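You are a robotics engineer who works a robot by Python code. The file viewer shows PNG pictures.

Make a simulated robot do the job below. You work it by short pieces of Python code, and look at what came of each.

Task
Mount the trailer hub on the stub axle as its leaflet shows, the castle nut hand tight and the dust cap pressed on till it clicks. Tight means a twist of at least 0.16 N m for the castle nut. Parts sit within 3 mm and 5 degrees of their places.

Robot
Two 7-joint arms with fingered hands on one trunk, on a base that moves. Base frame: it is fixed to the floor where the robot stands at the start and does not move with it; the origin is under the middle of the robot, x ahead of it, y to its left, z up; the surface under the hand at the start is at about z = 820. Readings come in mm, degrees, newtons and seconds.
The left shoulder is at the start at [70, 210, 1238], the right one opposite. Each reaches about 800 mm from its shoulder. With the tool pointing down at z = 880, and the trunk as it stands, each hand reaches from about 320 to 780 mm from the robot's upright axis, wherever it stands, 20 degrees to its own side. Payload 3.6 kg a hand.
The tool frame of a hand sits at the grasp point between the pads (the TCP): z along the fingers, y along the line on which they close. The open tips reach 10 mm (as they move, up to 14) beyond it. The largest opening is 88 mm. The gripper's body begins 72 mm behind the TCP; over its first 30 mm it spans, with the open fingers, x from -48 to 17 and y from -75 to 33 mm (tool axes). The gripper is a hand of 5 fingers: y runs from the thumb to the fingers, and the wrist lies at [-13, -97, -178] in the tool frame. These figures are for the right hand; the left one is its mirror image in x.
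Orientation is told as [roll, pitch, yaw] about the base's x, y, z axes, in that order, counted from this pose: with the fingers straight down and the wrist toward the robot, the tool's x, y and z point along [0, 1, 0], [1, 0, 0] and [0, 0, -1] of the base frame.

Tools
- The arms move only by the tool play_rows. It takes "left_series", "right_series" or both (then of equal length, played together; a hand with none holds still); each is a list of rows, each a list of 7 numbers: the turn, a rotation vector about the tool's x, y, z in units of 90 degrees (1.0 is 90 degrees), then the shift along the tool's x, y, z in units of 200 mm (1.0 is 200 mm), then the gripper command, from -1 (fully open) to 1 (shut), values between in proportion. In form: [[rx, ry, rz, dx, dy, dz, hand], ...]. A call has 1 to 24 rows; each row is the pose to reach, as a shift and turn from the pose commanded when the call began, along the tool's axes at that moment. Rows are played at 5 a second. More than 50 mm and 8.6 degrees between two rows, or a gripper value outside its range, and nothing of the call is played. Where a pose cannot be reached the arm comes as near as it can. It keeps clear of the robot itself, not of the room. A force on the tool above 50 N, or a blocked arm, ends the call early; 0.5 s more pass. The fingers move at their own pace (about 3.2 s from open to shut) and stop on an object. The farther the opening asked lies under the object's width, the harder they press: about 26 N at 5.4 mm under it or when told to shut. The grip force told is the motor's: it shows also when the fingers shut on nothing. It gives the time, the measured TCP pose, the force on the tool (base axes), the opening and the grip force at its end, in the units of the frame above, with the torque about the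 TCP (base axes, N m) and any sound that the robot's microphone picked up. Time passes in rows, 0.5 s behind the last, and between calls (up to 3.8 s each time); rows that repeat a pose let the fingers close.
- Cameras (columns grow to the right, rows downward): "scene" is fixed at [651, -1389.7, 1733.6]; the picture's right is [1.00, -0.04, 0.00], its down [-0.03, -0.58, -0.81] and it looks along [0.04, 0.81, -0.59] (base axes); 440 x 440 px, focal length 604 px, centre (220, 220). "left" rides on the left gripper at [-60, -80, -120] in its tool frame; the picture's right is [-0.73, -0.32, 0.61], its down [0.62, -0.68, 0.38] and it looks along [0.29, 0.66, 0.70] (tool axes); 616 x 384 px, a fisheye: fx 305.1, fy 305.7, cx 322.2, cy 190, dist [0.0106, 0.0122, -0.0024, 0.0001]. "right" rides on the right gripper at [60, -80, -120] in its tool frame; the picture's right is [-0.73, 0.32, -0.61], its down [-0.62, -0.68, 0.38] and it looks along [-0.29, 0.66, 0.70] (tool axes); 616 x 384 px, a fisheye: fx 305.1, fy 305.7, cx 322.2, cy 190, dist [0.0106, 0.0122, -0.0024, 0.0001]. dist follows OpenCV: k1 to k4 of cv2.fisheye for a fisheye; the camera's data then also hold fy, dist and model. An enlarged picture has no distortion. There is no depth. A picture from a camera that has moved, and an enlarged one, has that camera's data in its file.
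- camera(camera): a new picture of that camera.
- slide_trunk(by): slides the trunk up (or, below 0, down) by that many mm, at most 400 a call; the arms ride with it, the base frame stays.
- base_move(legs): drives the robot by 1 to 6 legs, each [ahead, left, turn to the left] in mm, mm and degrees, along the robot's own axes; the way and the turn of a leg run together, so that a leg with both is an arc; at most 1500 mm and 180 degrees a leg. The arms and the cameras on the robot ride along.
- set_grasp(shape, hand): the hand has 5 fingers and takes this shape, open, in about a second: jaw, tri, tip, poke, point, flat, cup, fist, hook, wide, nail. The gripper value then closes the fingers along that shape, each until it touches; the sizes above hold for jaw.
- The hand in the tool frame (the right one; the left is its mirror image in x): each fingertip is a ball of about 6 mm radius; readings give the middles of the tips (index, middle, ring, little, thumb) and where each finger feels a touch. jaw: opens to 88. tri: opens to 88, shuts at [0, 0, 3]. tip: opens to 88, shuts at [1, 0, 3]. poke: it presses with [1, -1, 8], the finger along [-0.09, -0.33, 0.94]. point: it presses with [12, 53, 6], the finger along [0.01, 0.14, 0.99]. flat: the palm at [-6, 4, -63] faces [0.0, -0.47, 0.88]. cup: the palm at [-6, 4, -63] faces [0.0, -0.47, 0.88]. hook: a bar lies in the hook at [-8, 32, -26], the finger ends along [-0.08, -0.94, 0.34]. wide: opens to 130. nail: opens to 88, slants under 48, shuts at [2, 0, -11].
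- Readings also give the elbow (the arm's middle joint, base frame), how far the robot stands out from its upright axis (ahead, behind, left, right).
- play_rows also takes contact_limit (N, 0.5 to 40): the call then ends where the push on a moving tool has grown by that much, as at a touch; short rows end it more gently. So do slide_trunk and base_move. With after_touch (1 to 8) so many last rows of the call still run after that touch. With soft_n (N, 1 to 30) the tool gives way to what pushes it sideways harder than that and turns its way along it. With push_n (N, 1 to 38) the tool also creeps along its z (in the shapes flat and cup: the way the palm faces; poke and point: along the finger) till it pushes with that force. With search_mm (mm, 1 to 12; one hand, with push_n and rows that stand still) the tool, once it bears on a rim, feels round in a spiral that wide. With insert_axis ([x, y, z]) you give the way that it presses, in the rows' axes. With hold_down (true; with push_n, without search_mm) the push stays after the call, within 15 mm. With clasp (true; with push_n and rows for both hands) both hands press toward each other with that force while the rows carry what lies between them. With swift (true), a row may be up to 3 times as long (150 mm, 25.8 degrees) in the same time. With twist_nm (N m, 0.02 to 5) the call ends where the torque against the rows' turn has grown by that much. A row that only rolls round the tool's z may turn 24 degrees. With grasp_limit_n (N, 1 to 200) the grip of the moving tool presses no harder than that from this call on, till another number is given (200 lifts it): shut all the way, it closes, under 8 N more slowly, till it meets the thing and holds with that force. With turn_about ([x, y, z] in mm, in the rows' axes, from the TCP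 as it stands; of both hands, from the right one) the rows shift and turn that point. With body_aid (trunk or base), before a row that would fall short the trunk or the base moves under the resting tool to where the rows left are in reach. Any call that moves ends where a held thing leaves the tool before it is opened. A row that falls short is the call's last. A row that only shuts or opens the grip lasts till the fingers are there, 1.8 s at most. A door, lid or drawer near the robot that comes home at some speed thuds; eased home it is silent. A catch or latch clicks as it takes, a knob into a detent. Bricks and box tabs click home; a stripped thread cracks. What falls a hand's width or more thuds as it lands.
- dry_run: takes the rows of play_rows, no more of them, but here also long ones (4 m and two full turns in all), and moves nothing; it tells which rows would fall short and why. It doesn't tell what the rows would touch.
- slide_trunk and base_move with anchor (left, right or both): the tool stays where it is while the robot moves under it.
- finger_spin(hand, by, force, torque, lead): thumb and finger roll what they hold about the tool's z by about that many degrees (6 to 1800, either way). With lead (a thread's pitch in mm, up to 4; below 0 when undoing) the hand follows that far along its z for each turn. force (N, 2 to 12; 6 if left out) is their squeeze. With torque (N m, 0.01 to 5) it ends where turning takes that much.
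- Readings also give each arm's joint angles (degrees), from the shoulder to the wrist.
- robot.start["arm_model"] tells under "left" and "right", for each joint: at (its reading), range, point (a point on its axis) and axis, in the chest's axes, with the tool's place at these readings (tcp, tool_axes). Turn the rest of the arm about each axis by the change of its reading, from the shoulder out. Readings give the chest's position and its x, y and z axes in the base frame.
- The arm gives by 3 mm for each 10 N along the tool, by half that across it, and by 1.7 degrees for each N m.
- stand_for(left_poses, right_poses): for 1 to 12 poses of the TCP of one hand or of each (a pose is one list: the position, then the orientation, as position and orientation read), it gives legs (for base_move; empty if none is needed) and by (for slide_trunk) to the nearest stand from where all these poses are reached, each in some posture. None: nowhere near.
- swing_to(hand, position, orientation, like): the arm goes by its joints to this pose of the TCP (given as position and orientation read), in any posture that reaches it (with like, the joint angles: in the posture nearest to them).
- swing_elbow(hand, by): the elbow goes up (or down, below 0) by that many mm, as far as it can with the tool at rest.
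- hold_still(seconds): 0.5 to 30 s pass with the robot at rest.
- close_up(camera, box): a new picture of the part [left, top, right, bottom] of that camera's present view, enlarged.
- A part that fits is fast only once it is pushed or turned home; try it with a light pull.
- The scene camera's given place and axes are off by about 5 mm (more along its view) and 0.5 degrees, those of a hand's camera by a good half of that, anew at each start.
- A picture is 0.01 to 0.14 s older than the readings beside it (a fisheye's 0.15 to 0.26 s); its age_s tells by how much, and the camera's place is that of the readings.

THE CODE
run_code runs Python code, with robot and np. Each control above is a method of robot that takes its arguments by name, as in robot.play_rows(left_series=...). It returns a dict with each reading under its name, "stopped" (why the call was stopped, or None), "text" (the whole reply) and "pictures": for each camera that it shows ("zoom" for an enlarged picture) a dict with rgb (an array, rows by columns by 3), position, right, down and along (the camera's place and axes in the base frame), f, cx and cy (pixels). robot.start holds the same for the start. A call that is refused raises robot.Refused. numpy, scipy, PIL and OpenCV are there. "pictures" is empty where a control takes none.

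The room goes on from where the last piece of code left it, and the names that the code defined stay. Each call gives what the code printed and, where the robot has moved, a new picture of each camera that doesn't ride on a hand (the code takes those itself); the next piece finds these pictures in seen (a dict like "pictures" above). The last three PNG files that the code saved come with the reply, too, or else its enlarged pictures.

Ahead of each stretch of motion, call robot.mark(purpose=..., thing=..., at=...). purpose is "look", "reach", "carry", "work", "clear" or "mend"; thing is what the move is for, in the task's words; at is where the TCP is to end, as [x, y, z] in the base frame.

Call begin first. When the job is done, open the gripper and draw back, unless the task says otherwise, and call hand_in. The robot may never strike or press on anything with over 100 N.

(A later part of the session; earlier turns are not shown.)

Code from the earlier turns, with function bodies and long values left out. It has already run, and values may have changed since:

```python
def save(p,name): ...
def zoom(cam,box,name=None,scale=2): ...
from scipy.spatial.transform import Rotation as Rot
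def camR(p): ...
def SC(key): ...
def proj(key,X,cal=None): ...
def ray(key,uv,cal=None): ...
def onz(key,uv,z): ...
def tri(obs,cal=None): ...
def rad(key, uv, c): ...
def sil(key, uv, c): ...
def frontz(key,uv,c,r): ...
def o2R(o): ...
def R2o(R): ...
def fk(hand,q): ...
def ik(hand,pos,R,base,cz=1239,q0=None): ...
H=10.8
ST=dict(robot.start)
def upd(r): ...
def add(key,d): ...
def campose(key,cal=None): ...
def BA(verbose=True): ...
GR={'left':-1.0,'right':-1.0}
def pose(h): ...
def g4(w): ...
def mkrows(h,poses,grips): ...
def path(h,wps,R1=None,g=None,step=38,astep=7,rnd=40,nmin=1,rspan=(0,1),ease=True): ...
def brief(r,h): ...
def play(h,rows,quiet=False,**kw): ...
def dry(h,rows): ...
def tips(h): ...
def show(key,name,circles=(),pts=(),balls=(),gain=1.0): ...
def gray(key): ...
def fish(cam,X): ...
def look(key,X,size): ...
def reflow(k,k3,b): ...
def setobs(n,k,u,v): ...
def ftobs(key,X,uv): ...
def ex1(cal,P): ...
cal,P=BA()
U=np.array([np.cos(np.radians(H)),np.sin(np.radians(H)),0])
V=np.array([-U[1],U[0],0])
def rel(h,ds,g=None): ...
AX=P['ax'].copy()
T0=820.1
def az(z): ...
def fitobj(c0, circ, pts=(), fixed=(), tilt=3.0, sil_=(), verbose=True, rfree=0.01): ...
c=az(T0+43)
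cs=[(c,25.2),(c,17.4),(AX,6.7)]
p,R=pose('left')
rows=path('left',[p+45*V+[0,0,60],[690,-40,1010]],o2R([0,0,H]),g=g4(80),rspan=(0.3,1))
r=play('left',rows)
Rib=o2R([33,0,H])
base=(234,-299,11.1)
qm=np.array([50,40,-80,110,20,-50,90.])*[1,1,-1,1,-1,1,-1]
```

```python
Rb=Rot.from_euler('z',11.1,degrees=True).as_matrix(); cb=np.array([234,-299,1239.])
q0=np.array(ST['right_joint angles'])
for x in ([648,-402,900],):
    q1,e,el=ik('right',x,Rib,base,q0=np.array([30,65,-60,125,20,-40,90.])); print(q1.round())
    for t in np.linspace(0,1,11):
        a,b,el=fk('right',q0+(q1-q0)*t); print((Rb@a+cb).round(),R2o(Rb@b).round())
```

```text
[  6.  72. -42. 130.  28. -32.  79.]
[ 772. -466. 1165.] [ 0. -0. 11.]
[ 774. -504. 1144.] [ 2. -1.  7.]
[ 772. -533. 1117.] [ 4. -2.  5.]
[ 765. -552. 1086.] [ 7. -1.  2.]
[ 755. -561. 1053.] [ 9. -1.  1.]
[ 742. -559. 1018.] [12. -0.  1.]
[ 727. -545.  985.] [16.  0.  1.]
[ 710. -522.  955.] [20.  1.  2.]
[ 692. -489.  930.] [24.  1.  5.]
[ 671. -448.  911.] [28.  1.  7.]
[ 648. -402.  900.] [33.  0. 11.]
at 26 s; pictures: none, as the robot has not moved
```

```python
robot.mark(purpose='reach',thing='inner bearing',at=[648,-401,832])
r=upd(robot.set_grasp(shape='tip',hand='right'))
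r=upd(robot.swing_to(hand='right',position=[649,-401,880],orientation=[33,0,H],like=[15,70,-50,128,26,-32,82])); brief(r,'right')
c=P['ib']; cs=[(c,19.8),(c,13.6),(c-[0,0,16],22.8)]
look('r9_a',c+[0,0,20],190); show('r9_a','a.png',circles=cs,balls=[(t,6) for t in tips('right')[[0,4]]],gain=1.3)
look('s_9',c+[0,0,30],74); show('s_9','b.png',circles=cs,balls=[(t,6) for t in tips('right')[[0,4]]],gain=1.3)
save(robot.camera(camera='right')['pictures']['right'],'right.png')
```

```text
clock: 29.9
right_position: [648.9, -400.3, 878.9]
right_orientation: [33.1, 0.2, 10.7]
right_wrist_force: [0.0, 1.0, -0.5]
right_wrist_torque: [-0.02, -0.01, 0.0]
right_opening: 87.9
right_gripper_force: 0.0
right_shape: tip
right_fingertips: [[0.2, 49.6, 2.5], [-7.2, -2.7, -38.6], [-20.5, -5.6, -46.7], [-30.6, -8.0, -52.1], [0.7, -50.1, 0.9]]
right_joint angles: [13.9, 72.1, -54.4, 127.2, 20.6, -29.1, 86.8]
right_elbow: [439.4, -762.7, 1130.1]
chest position: [234.9, -299.9, 1239.1]
at 30 s; pictures: scene, a.png, b.png, right.png
```

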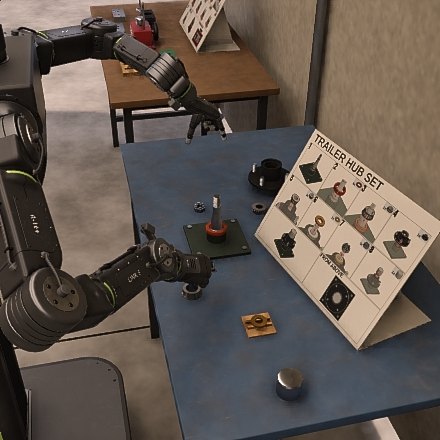

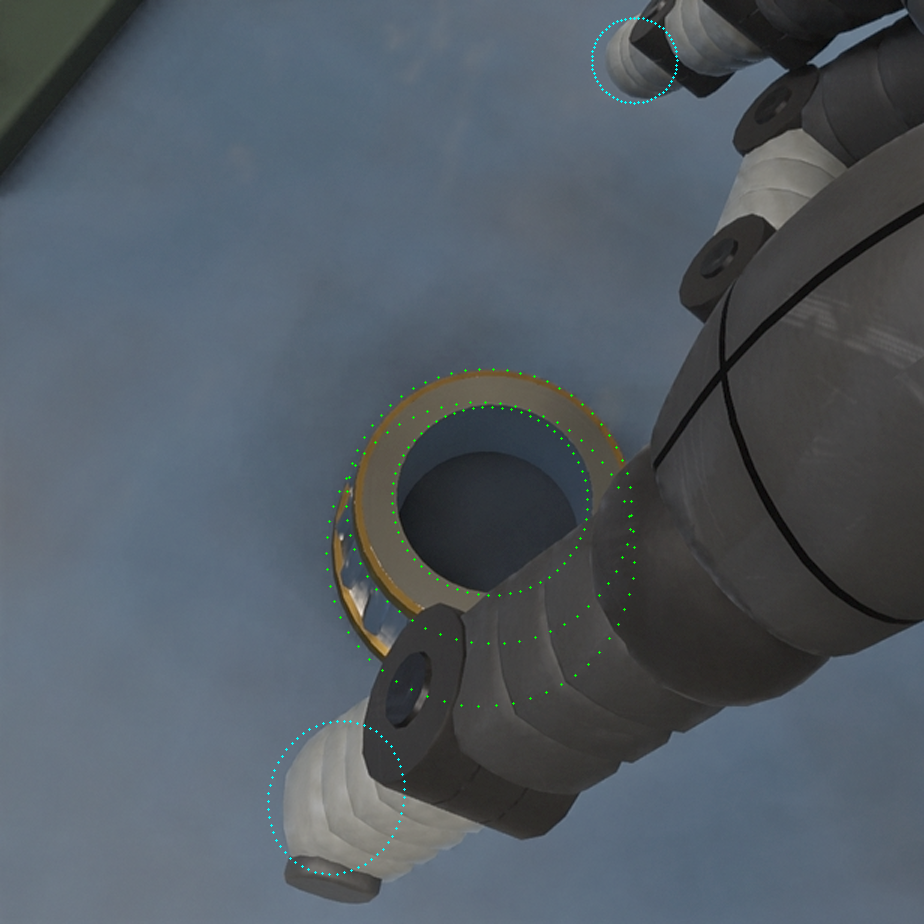

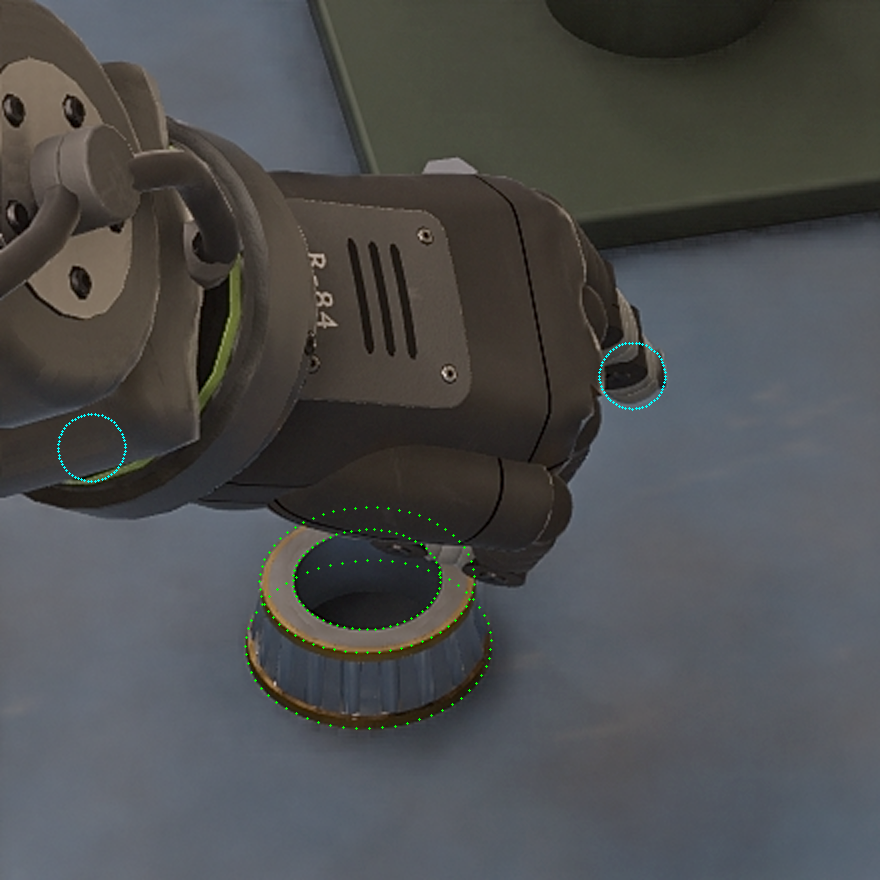

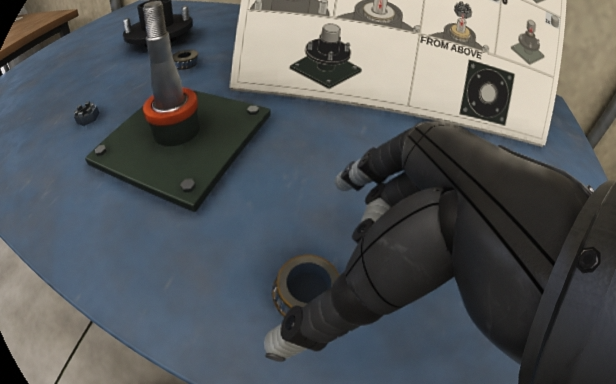

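```python
tg=P['ib']-1.7*V+1.0*U; tg[2]=832.3
r=play('right',path('right',[tg],Rib,g=g4(64),step=14),quiet=True); print(r['right_position'],r['right_opening'],r['right_wrist_force'])
r=play('right',rel('right',[[0,0,0]]*5,g=g4(30)),grasp_limit_n=15)
look('r10_a',c,170); show('r10_a','a.png',circles=cs,balls=[(t,6) for t in tips('right')[[0,4]]],gain=1.3)
```

```text
[650.8, -400.6, 832.4] 63.9 [-0.5, 0.0, -0.1]
clock: 33.9
right_position: [650.3, -401.8, 833.1]
right_orientation: [33.1, 0.1, 10.7]
right_wrist_force: [0.6, 0.1, 1.9]
right_mean force: [0.07, 0.13, 0.61]
right_wrist_torque: [0.07, -0.03, 0.01]
right_opening: 32.6
right_gripper_force: 12.5
right_shape: tip
right_fingertips: [[-0.4, 21.8, 2.7], [-6.5, -1.9, -48.6], [-21.6, -4.4, -55.2], [-30.5, -5.1, -59.8], [-0.5, -27.1, 3.2]]
right_touch: [[-0.2, 18.4, 4.2], -, -, -, [0.0, -23.1, 2.1]]
right_joint angles: [10.5, 66.5, -54.9, 119.4, 15.9, -25.0, 85.8]
right_elbow: [432.8, -751.2, 1101.8]
right joints allow a turn about the tool's z of: [120.0, -320.0]
chest position: [233.2, -299.3, 1238.6]
at 34 s; pictures: scene, a.png
```

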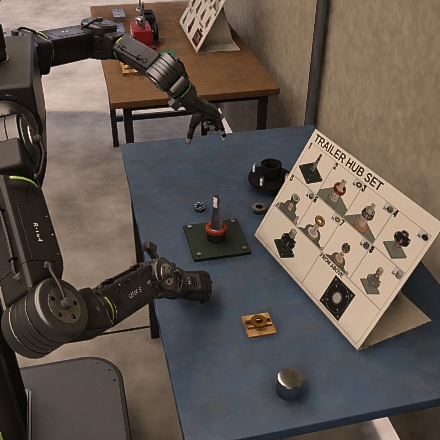

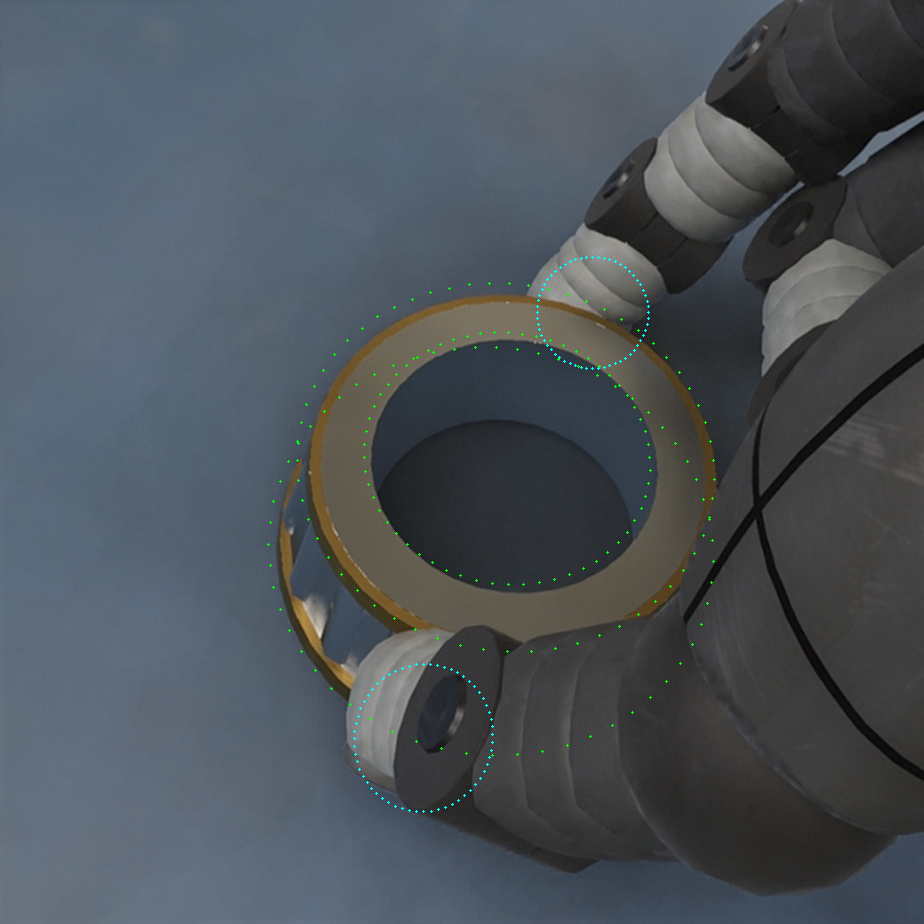

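```python
robot.mark(purpose='carry',thing='inner bearing',at=[712,-215,877])
p,R=pose('right'); off=np.array([-2.8,2.2,3.5])
tg=AX-off; tg[2]=976
rows=path('right',[p+[0,0,60],[690,-280,1005],tg+[0,0,29],tg],Rib,rnd=50,step=30)
dry('right',rows)
r=play('right',rows)
p,R=pose('right'); c=p+off; cs=[(c,13.6),(c-[0,0,16],22.8),(AX,6.7)]
look('r11_a',c-[0,0,25],200); show('r11_a','a.png',circles=cs,gain=1.3)
look('s_11',AX,74); show('s_11','b.png',circles=cs,gain=1.3)
look('l11_a',AX,110); show('l11_a','c.png',circles=cs,gain=1.3)
```

```text
12 every row is in reach
right fingertips at the last pose, as now bent (base frame): [[731.0, -209.0, 974.0], [714.0, -246.0, 1014.0], [714.0, -262.0, 1011.0], [716.0, -272.0, 1009.0], [684.0, -218.0, 974.0]]
clock: 36.9
right_position: [711.9, -214.7, 976.0]
right_orientation: [32.9, -0.3, 11.1]
right_wrist_force: [0.1, -0.1, -1.4]
right_wrist_torque: [0.02, 0.0, 0.02]
right_opening: 32.6
right_gripper_force: 13.2
right_shape: tip
right_fingertips: [[-1.4, 20.7, 3.3], [-6.5, -1.9, -48.6], [-21.0, -3.5, -54.7], [-30.5, -5.1, -59.8], [0.1, -27.3, 2.3]]
right_touch: [[-1.4, 16.7, 3.6], -, -, -, [0.8, -23.2, 2.3]]
right_joint angles: [41.8, 36.0, -58.2, 119.7, 30.2, -65.3, 81.0]
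right_elbow: [557.4, -614.9, 1053.8]
right joints allow a turn about the tool's z of: [150.0, -50.0]
chest position: [235.1, -299.4, 1239.2]
at 37 s; pictures: scene, a.png, b.png, c.png
```

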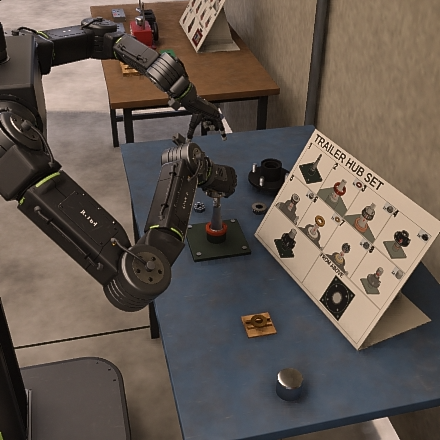

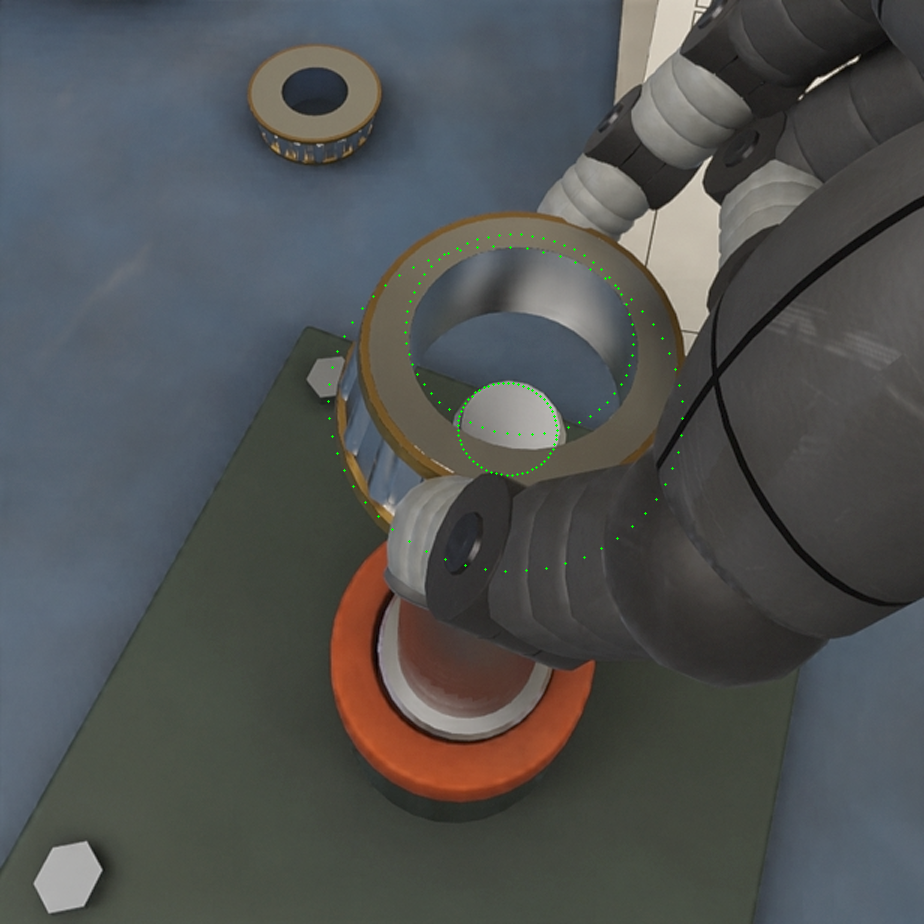

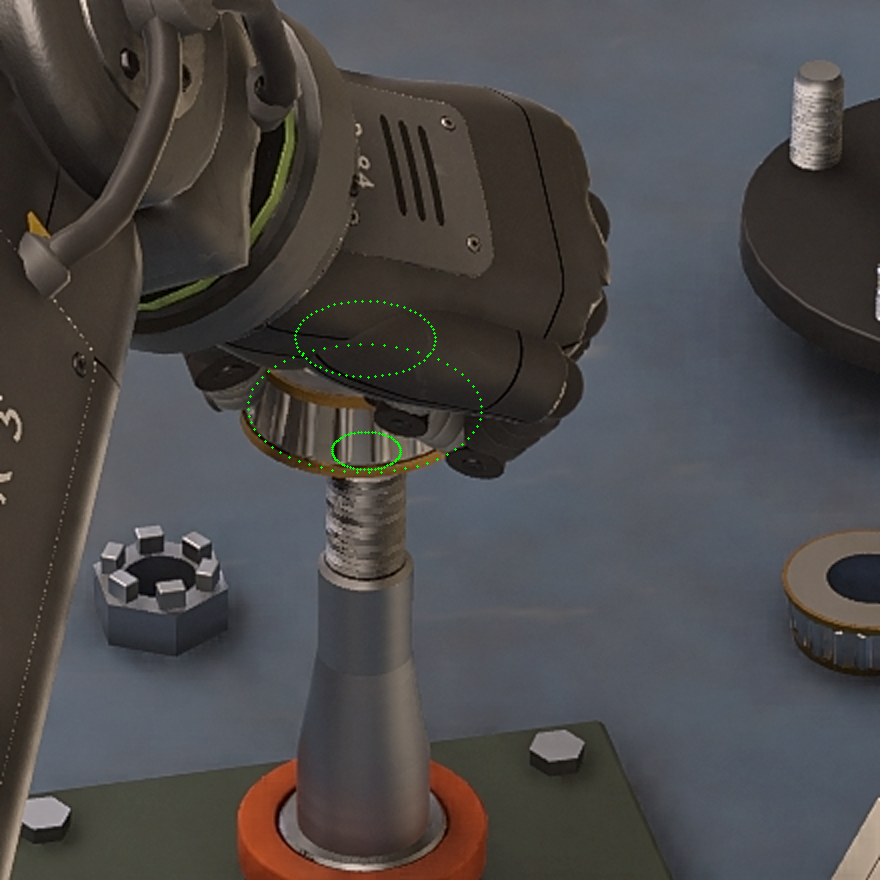

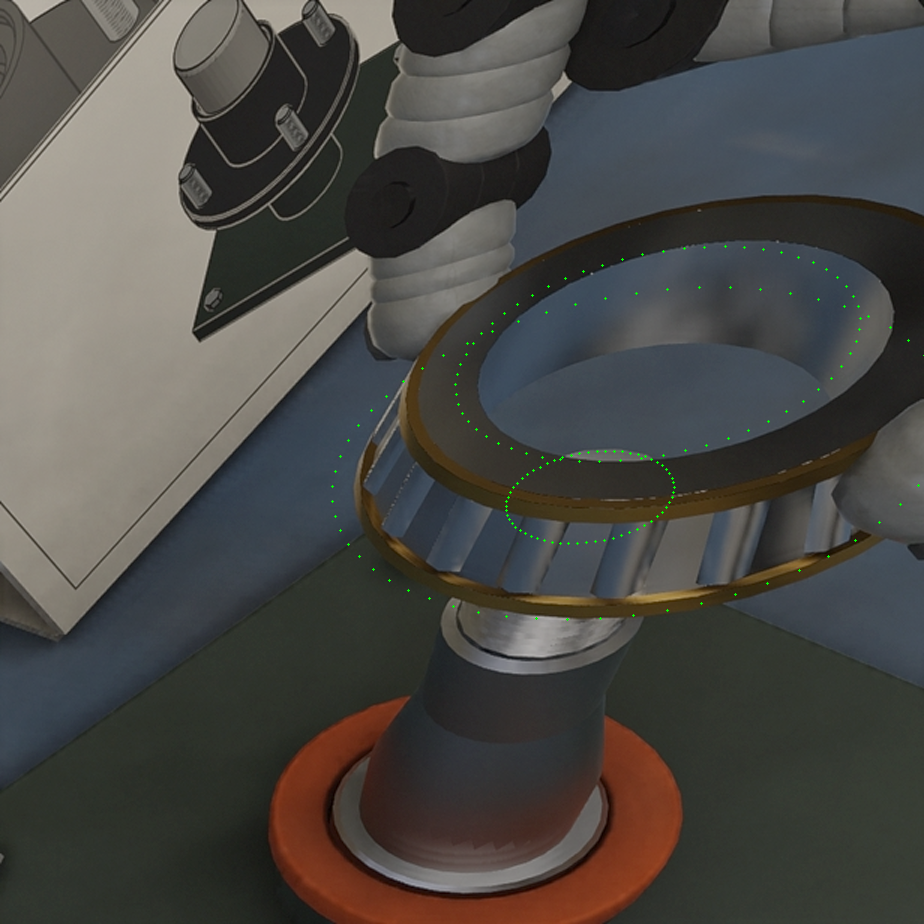

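```python
r=play('right',rel('right',[[1.6,-.2,-6],[1.8,-.2,-20],[1.8,-.2,-38],[1.8,-.2,-54],[1.8,-.2,-65],[1.8,-.2,-70]]))
c=az(908.5); cs=[(c,13.6),(c-[0,0,16],22.8),(AX,6.7)]
look('r12_a',c+[0,0,5],200); show('r12_a','a.png',gain=1.3)
look('s_12',c,74); show('s_12','b.png',circles=cs,gain=1.3)
look('l12_a',c,110); show('l12_a','c.png',gain=1.3)
```

```text
clock: 38.6
right_position: [714.5, -213.6, 905.5]
right_orientation: [32.9, -0.3, 11.1]
right_wrist_force: [-0.7, 0.8, -1.0]
right_wrist_torque: [-0.01, 0.0, -0.04]
right_opening: 32.6
right_gripper_force: 12.6
right_shape: tip
right_fingertips: [[-0.1, 20.6, 2.7], [-6.5, -1.9, -48.6], [-21.0, -3.5, -54.7], [-30.5, -5.1, -59.8], [-1.7, -27.0, 2.4]]
right_touch: [[-0.4, 17.2, 4.3], -, -, -, [-2.4, -23.1, 2.9]]
right_joint angles: [35.6, 35.0, -61.4, 112.0, 23.2, -55.0, 80.2]
right_elbow: [531.5, -610.0, 1030.0]
right joints allow a turn about the tool's z of: [160.0, -350.0]
chest position: [235.1, -299.3, 1239.2]
at 39 s; pictures: scene, a.png, b.png, c.png
```

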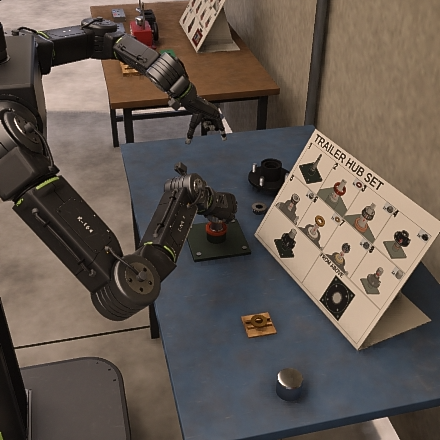

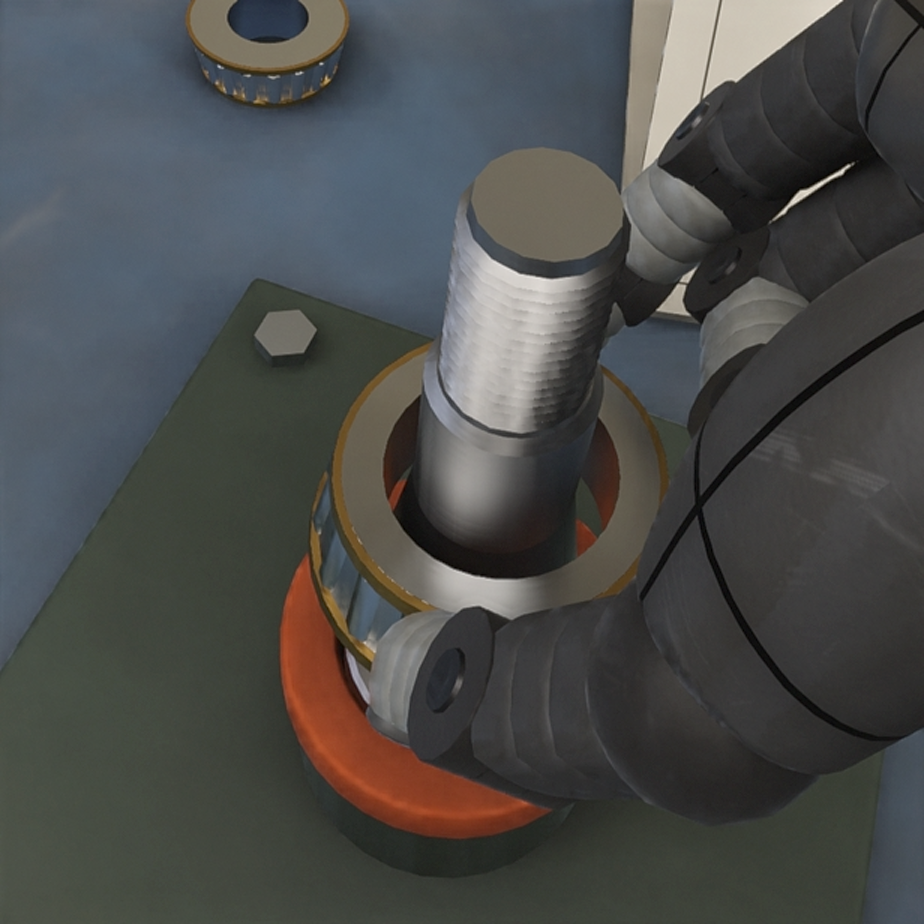

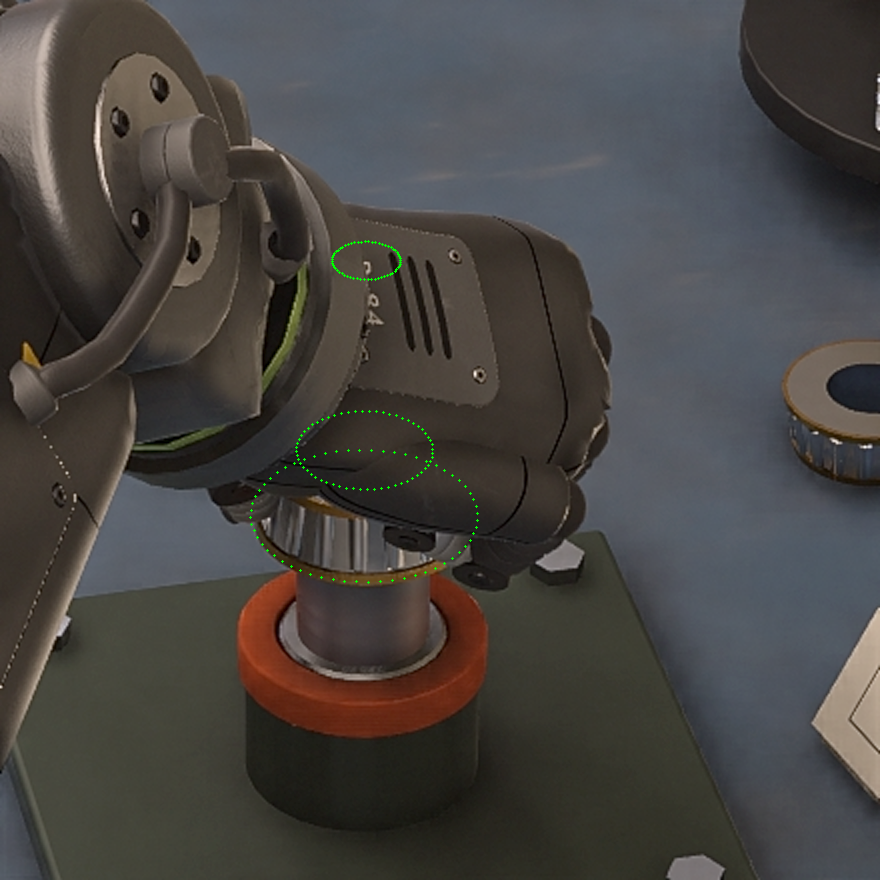

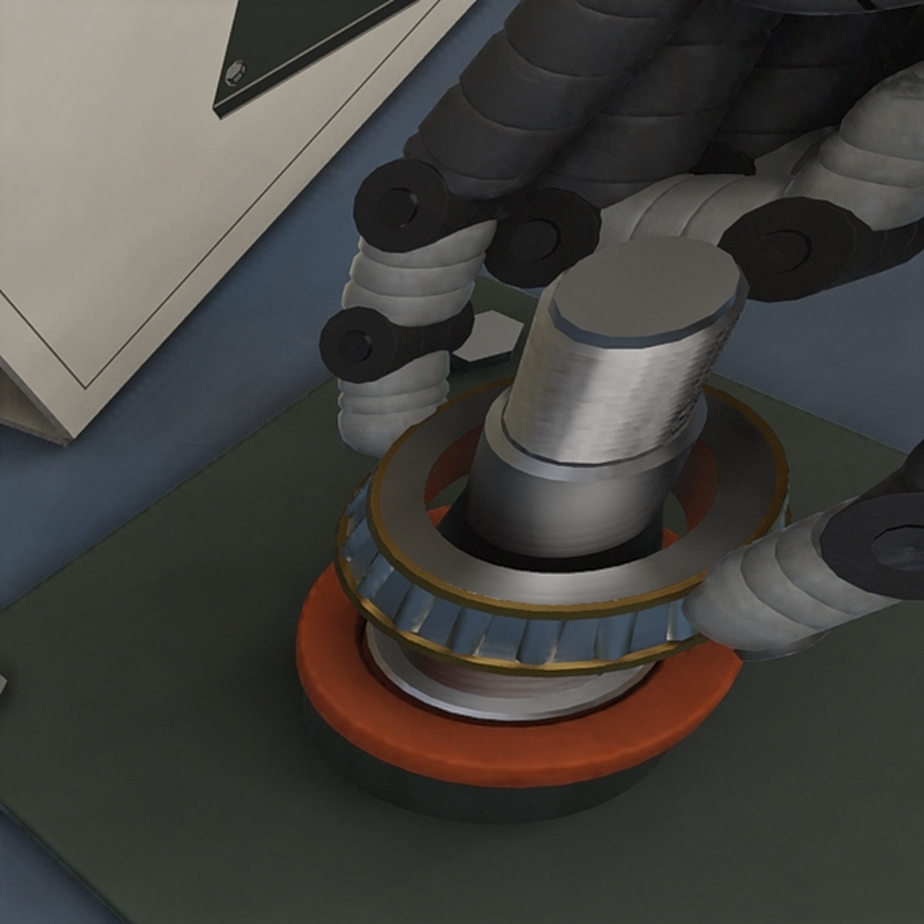

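```python
c=fitobj(az(908),[('r12_a',13.6,0,[(420,396),(392,428),(384,470),(400,525),(445,566),(500,578),(560,567),(603,530),(620,480),(600,420)]),
 ('l12_a',13.6,0,[(482,425),(440,457),(424,498),(445,545),(490,567),(545,573),(620,565),(680,535),(712,497),(718,470),(700,438)])],
 pts=[('r12_a',AX,(548,205)),('r12_a',P['B2'],(285.5,332)),('l12_a',AX,(648,287))],
 fixed=[('l12_a',24,T0+10,[(480,823),(380,800),(600,798)]),('r12_a',24,T0+10,[(450,874),(365,848),(540,844)])],rfree=.2)
d=np.clip((AX-c)[:2],-1,1)
r=play('right',rel('right',[[d[0],d[1],-z] for z in (4,9,14,19,23,26,28,29.5)]),contact_limit=6,soft_n=2)
c=az(880.3); cs=[(c,13.6),(c-[0,0,16],22.8),(AX,6.7)]
look('r13_a',c+[0,0,5],200); show('r13_a','a.png',gain=1.3)
look('l13_a',c,110); show('l13_a','c.png',gain=1.3)
```

```text
centre [ 709.9  -213.62  907.95] off axle [ 0.41 -0.39] sd [0.17 0.11 0.31 0.79 0.93] tilt [-2.8  0.1] rms 0.72 {(13.6, 0): np.float64(0.18)}
#l12 true-read [-0.7  1.7  1. ] [-0.3   0.27 -0.02]
#r12 true-read [-0.9 -0.3  1.6] [ 0.04  0.25 -0.15]
clock: 40.5
right_position: [713.1, -213.4, 878.7]
right_orientation: [32.9, -0.3, 11.1]
right_wrist_force: [1.2, -1.1, 0.7]
right_wrist_torque: [-0.01, 0.03, -0.02]
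right_opening: 33.2
right_gripper_force: 14.2
right_shape: tip
right_fingertips: [[-0.1, 20.6, 2.7], [-6.5, -1.9, -48.6], [-21.0, -3.5, -54.7], [-30.5, -5.1, -59.8], [-0.5, -26.5, 1.5]]
right_touch: [[-0.6, 16.8, 4.2], -, -, -, [-1.2, -22.8, 2.8]]
right_joint angles: [33.1, 34.0, -61.9, 108.2, 20.7, -51.0, 79.7]
right_elbow: [523.7, -609.1, 1023.3]
right joints allow a turn about the tool's z of: [160.0, -340.0]
chest position: [234.8, -299.4, 1239.3]
at 40 s; pictures: scene, a.png, c.png
```

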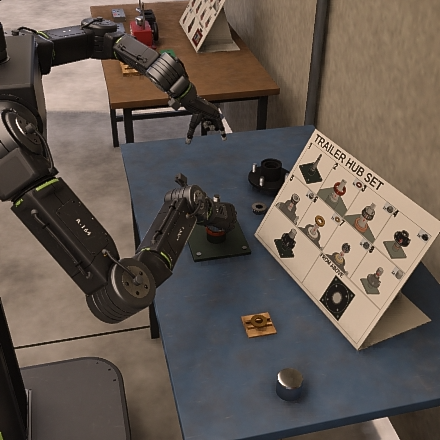

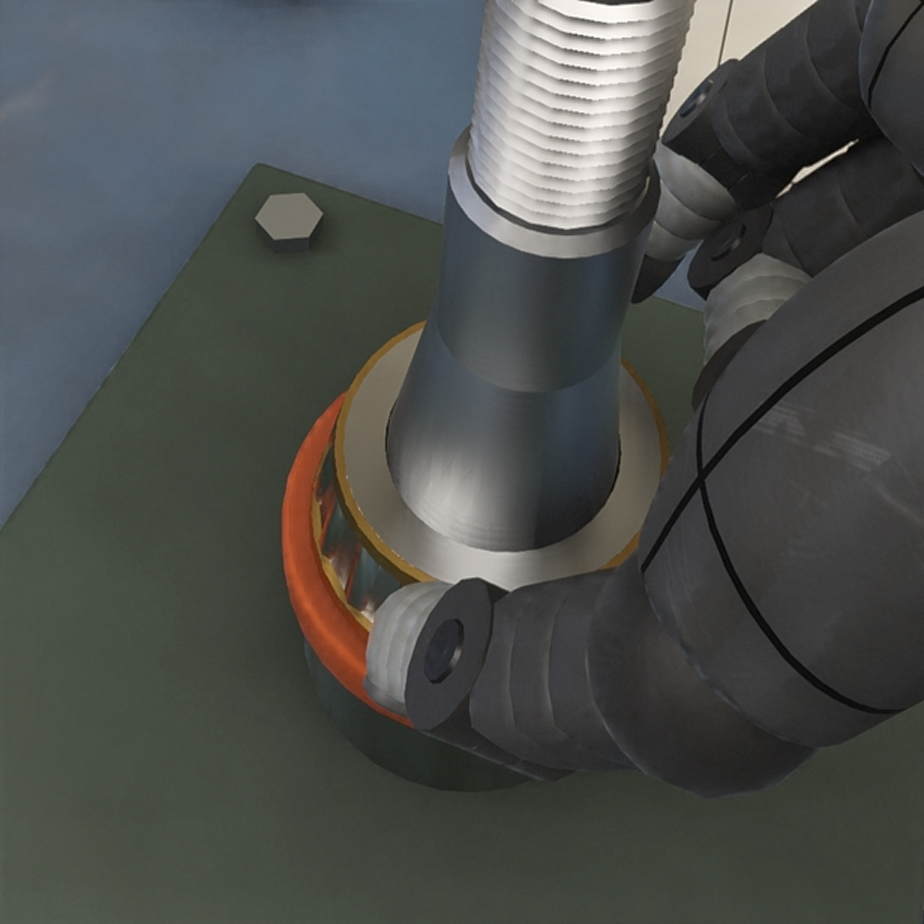

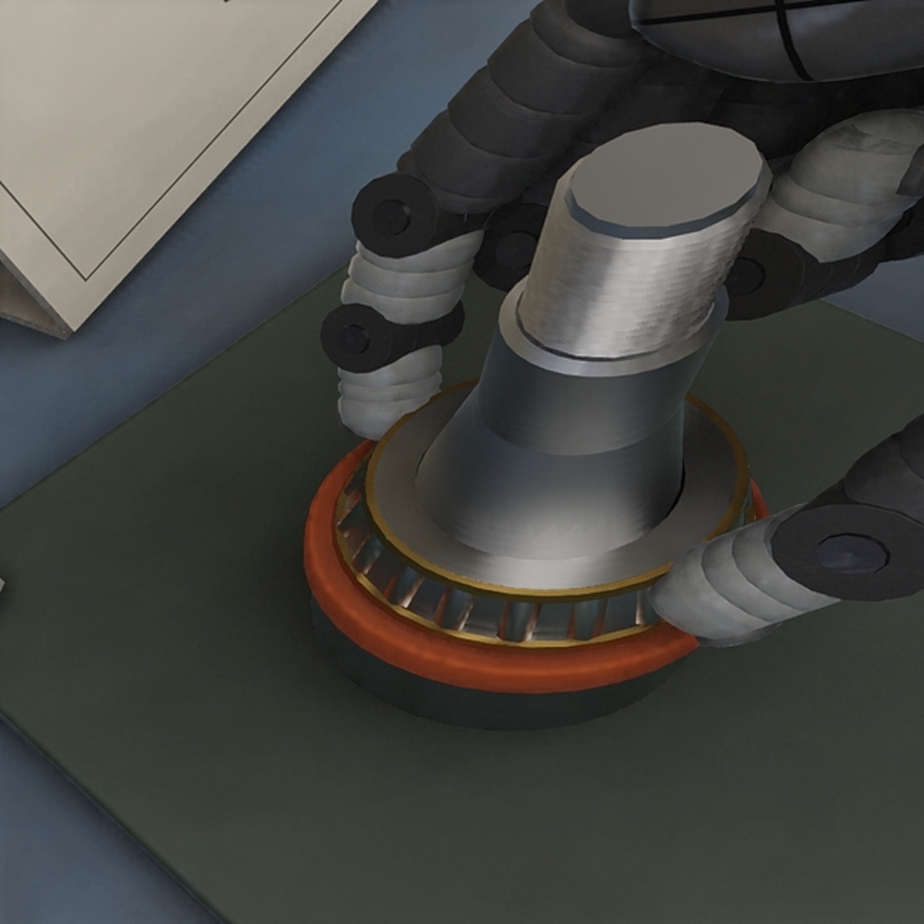

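```python
CM={'right':(np.array([60,-80,-120.]),np.array([[-0.73,0.32,-0.61],[-0.62,-0.68,0.38],[-0.29,0.66,0.70]])),'left':(np.array([-60,-80,-120.]),np.array([[-0.73,-0.32,0.61],[0.62,-0.68,0.38],[0.29,0.66,0.70]]))}
def wouldsee(h,p,R,X):
    o,M=CM[h]; q=M@(R.T@(np.array(X)-p)-o); rr=np.hypot(*q[:2]); th=np.arctan2(rr,q[2]); return (np.array([322,190])+305*th*q[:2]/rr).round()
for p,o in [([740,-440,900],[33,0,H+25]),([740,-440,900],[33,0,H+45]),([740,-440,900],[33,0,H+60]),([786,-503,900],[33,0,H+60]),([786,-503,900],[20,0,H+60]),([770,-450,920],[20,0,H+70]),([770,-450,920],[20,-15,H+60]),([750,-400,930],[20,-10,H+60])]:
    print(p,o,wouldsee('right',np.array(p),o2R(o),AX),wouldsee('right',np.array(p),o2R(o),P['wash']))
for o in ([20,0,H+60],[0,0,H+60],[15,0,H+70],[15,0,H+90]):
    for x in ([786,-503,838],[709,-213,970],[709,-213,935]):
        q,e,el=ik('right',x,o2R(o),base,q0=np.array(ST['right_joint angles'])); print(o,x,q.round(),round(e,1),el.round())
```

```text
[740, -440, 900] [33, 0, 35.8] [148.  28.] [412. 326.]
[740, -440, 900] [33, 0, 55.8] [230.  11.] [398. 360.]
[740, -440, 900] [33, 0, 70.8] [292.   9.] [378. 382.]
[786, -503, 900] [33, 0, 70.8] [257.  -5.] [305. 292.]
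[786, -503, 900] [20, 0, 70.8] [271. -33.] [286. 284.]
[770, -450, 920] [20, 0, 80.8] [314.   7.] [285. 365.]
[770, -450, 920] [20, -15, 70.8] [262.  42.] [294. 389.]
[750, -400, 930] [20, -10, 70.8] [277.  55.] [321. 451.]
[20, 0, 70.8] [786, -503, 838] [ 54.  50. -74.  57. 123. -65. -66.] 0.0 [ 248. -428. -121.]
[20, 0, 70.8] [709, -213, 970] [ 72.  35. -84.  94.  96. -50.  -3.] 0.0 [ 323. -362.  -80.]
[20, 0, 70.8] [709, -213, 935] [ 66.  34. -83.  91.  94. -49.  -5.] 0.0 [ 317. -356. -104.]
[0, 0, 70.8] [786, -503, 838] [ 40.  59. -60.  81. 101. -48. -57.] 0.0 [ 195. -459. -127.]
[0, 0, 70.8] [709, -213, 970] [ 77.  35. -91. 106.  68. -49.  16.] 0.0 [ 327. -363.  -59.]
[0, 0, 70.8] [709, -213, 935] [ 70.  35. -89. 104.  64. -48.  14.] 0.0 [ 321. -360.  -88.]
[15, 0, 80.8] [786, -503, 838] [ 57.  50. -79.  57. 123. -67. -75.] 0.0 [ 256. -425. -113.]
[15, 0, 80.8] [709, -213, 970] [ 75.  33. -87.  92. 100. -52. -14.] 0.0 [ 331. -352.  -70.]
[15, 0, 80.8] [709, -213, 935] [ 69.  32. -85.  89.  98. -51. -17.] 0.0 [ 326. -347.  -94.]
[15, 0, 100.8] [786, -503, 838] [ 67.  40. -95.  42. 132. -79. -95.] 0.0 [ 299. -385. -102.]
[15, 0, 100.8] [709, -213, 970] [ 79.  27. -92.  80. 118. -61. -42.] 0.0 [ 349. -321.  -54.]
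[15, 0, 100.8] [709, -213, 935] [ 75.  25. -91.  77. 115. -60. -45.] 0.0 [ 346. -315.  -77.]
at 40 s; pictures: none, as the robot has not moved
```

```python
print('leaflet corner',tri([('s_full',632,258),('r2_hub',717,547)]))
robot.mark(purpose='clear',thing='inner bearing',at=[730,-430,905])
r=play('right',rel('right',[[0,0,0]]*4,g=g4(56)),quiet=True); print(r['right_opening'],r['right_wrist_force'],r['stopped'])
p,R=pose('right')
rows=path('right',[p-50*V+[0,0,45],[730,-430,905]],o2R([25,0,H+30]),g=g4(52),rspan=(0.25,1))
r=play('right',rows,quiet=True); print(r['right_position'],r['right_joint angles'],r['stopped'])
robot.mark(purpose='reach',thing='hub',at=[869,37,880])
r=upd(robot.set_grasp(shape='tri',hand='left')); GR['left']=-1.
Rv=o2R([0,0,H])
rows=path('left',[[866,35,975],[869,37,920]],Rv,rnd=50)
r=play('left',rows)
c=P['hub']; cs=[(c,28.7),(c,25),(c-[0,0,40.5],61)]
look('l14_a',c+[0,0,5],230); show('l14_a','a.png',circles=cs,balls=[(t,6) for t in tips('left')[[0,1,4]]],gain=1.6)
look('s_14',c,74); show('s_14','b.png',circles=cs,balls=[(t,6) for t in tips('left')[[0,1,4]]],gain=1.5)
c=az(880.3); cs=[(c,19.8),(c-[0,0,16],22.8)]
look('s_14b',c,74); show('s_14b','c.png',circles=cs,gain=1.3)
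```

```text
leaflet corner [ 943.58381917 -130.35171654 1081.91043968]
55.7 [0.8, -0.6, 0.2] None
[727.1, -433.3, 903.8] [42.5, 68.1, -64.9, 103.9, 96.8, -37.3, -2.9] None
clock: 47.6
left_position: [870.1, 38.8, 920.7]
left_orientation: [-0.1, 0.1, 10.8]
left_wrist_force: [-0.8, 0.4, -0.1]
left_wrist_torque: [0.01, 0.05, -0.01]
left_opening: 80.5
left_gripper_force: 0.1
left_shape: tri
left_fingertips: [[-7.3, 49.7, 2.5], [7.2, 50.0, 4.2], [20.9, -5.8, -45.9], [30.4, -7.5, -52.3], [-0.1, -49.7, 0.8]]
left_joint angles: [72.4, 31.8, -84.4, 63.0, 54.3, -49.6, 41.8]
left_elbow: [492.6, 108.0, 1162.3]
left joints allow a turn about the tool's z of: [50.0, -70.0]
chest position: [235.8, -299.1, 1237.4]
at 49 s; pictures: scene, a.png, b.png, c.png
```

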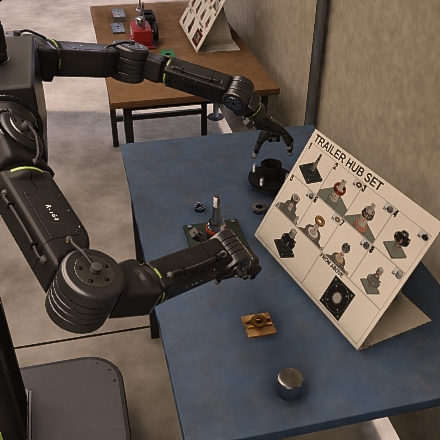

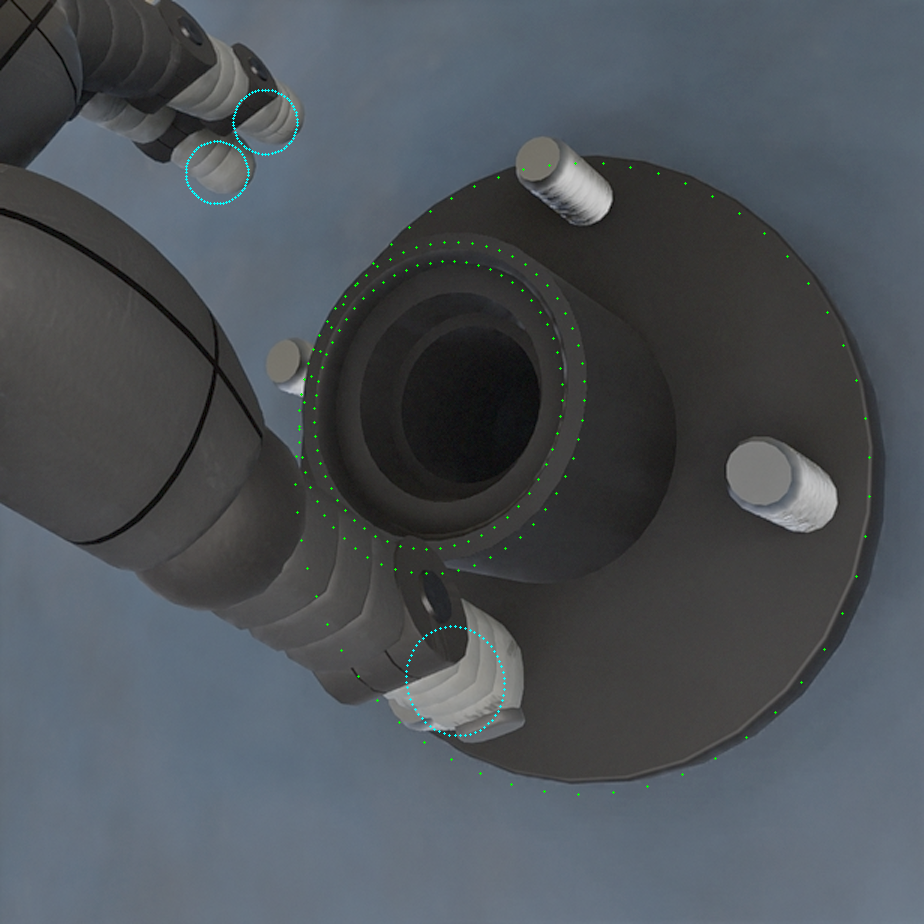

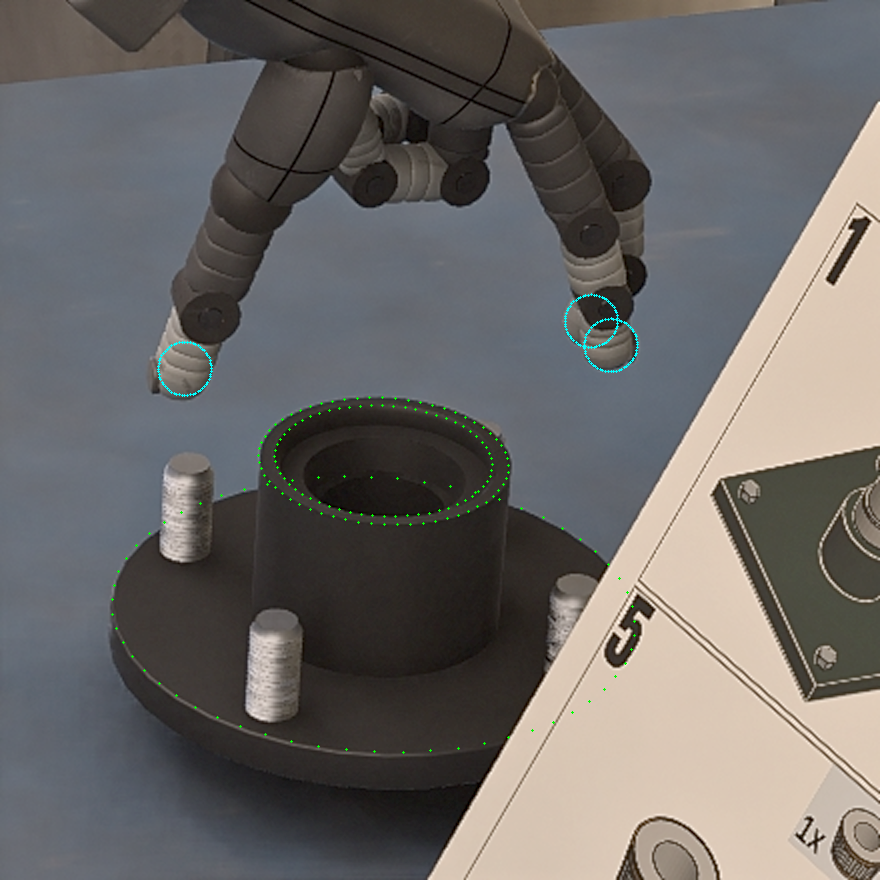

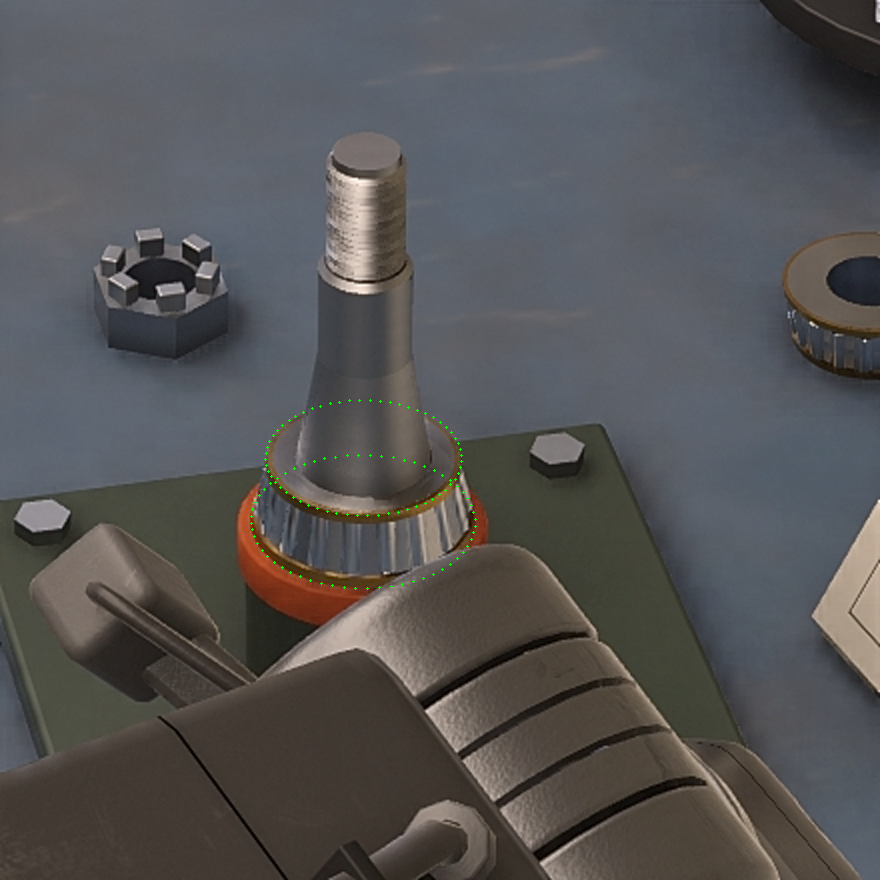

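```python
r=play('left',path('left',[[871.3,36.8,880]],Rv,g=g4(76),step=14),quiet=True); print(r['left_position'],r['left_opening'],r['left_wrist_force'])
r=play('left',rel('left',[[0,0,0]]*5,g=g4(36)),grasp_limit_n=200)
c=P['hub']; cs=[(c,28.7),(c,25),(c-[0,0,40.5],61)]
look('l15_a',c+[0,0,-5],260); show('l15_a','a.png',circles=cs,gain=1.6)
look('s_15',c,74); show('s_15','b.png',circles=cs,gain=1.5)
```

```text
[871.7, 34.4, 880.2] 75.1 [0.9, 0.5, 0.0]
clock: 53.6
left_position: [871.2, 34.1, 880.5]
left_orientation: [-0.1, -0.1, 11.0]
left_wrist_force: [-1.3, -1.4, 0.6]
left_mean force: [-0.86, -0.15, 0.03]
left_wrist_torque: [-0.03, 0.02, 0.11]
left_opening: 42.9
left_gripper_force: 26.3
left_shape: tri
left_fingertips: [[-7.5, 29.9, 3.4], [7.1, 32.0, 3.0], [21.2, -6.0, -53.0], [29.3, -7.2, -57.6], [-0.7, -31.4, 3.1]]
left_touch: [[-7.2, 27.2, 4.0], [6.3, 29.6, 2.2], -, -, [-0.2, -28.3, 2.9]]
left_joint angles: [68.6, 28.9, -84.5, 57.8, 51.8, -45.1, 42.3]
left_elbow: [494.4, 92.8, 1139.2]
left joints allow a turn about the tool's z of: [40.0, -60.0]
chest position: [235.4, -299.2, 1237.4]
at 54 s; pictures: scene, a.png, b.png
```

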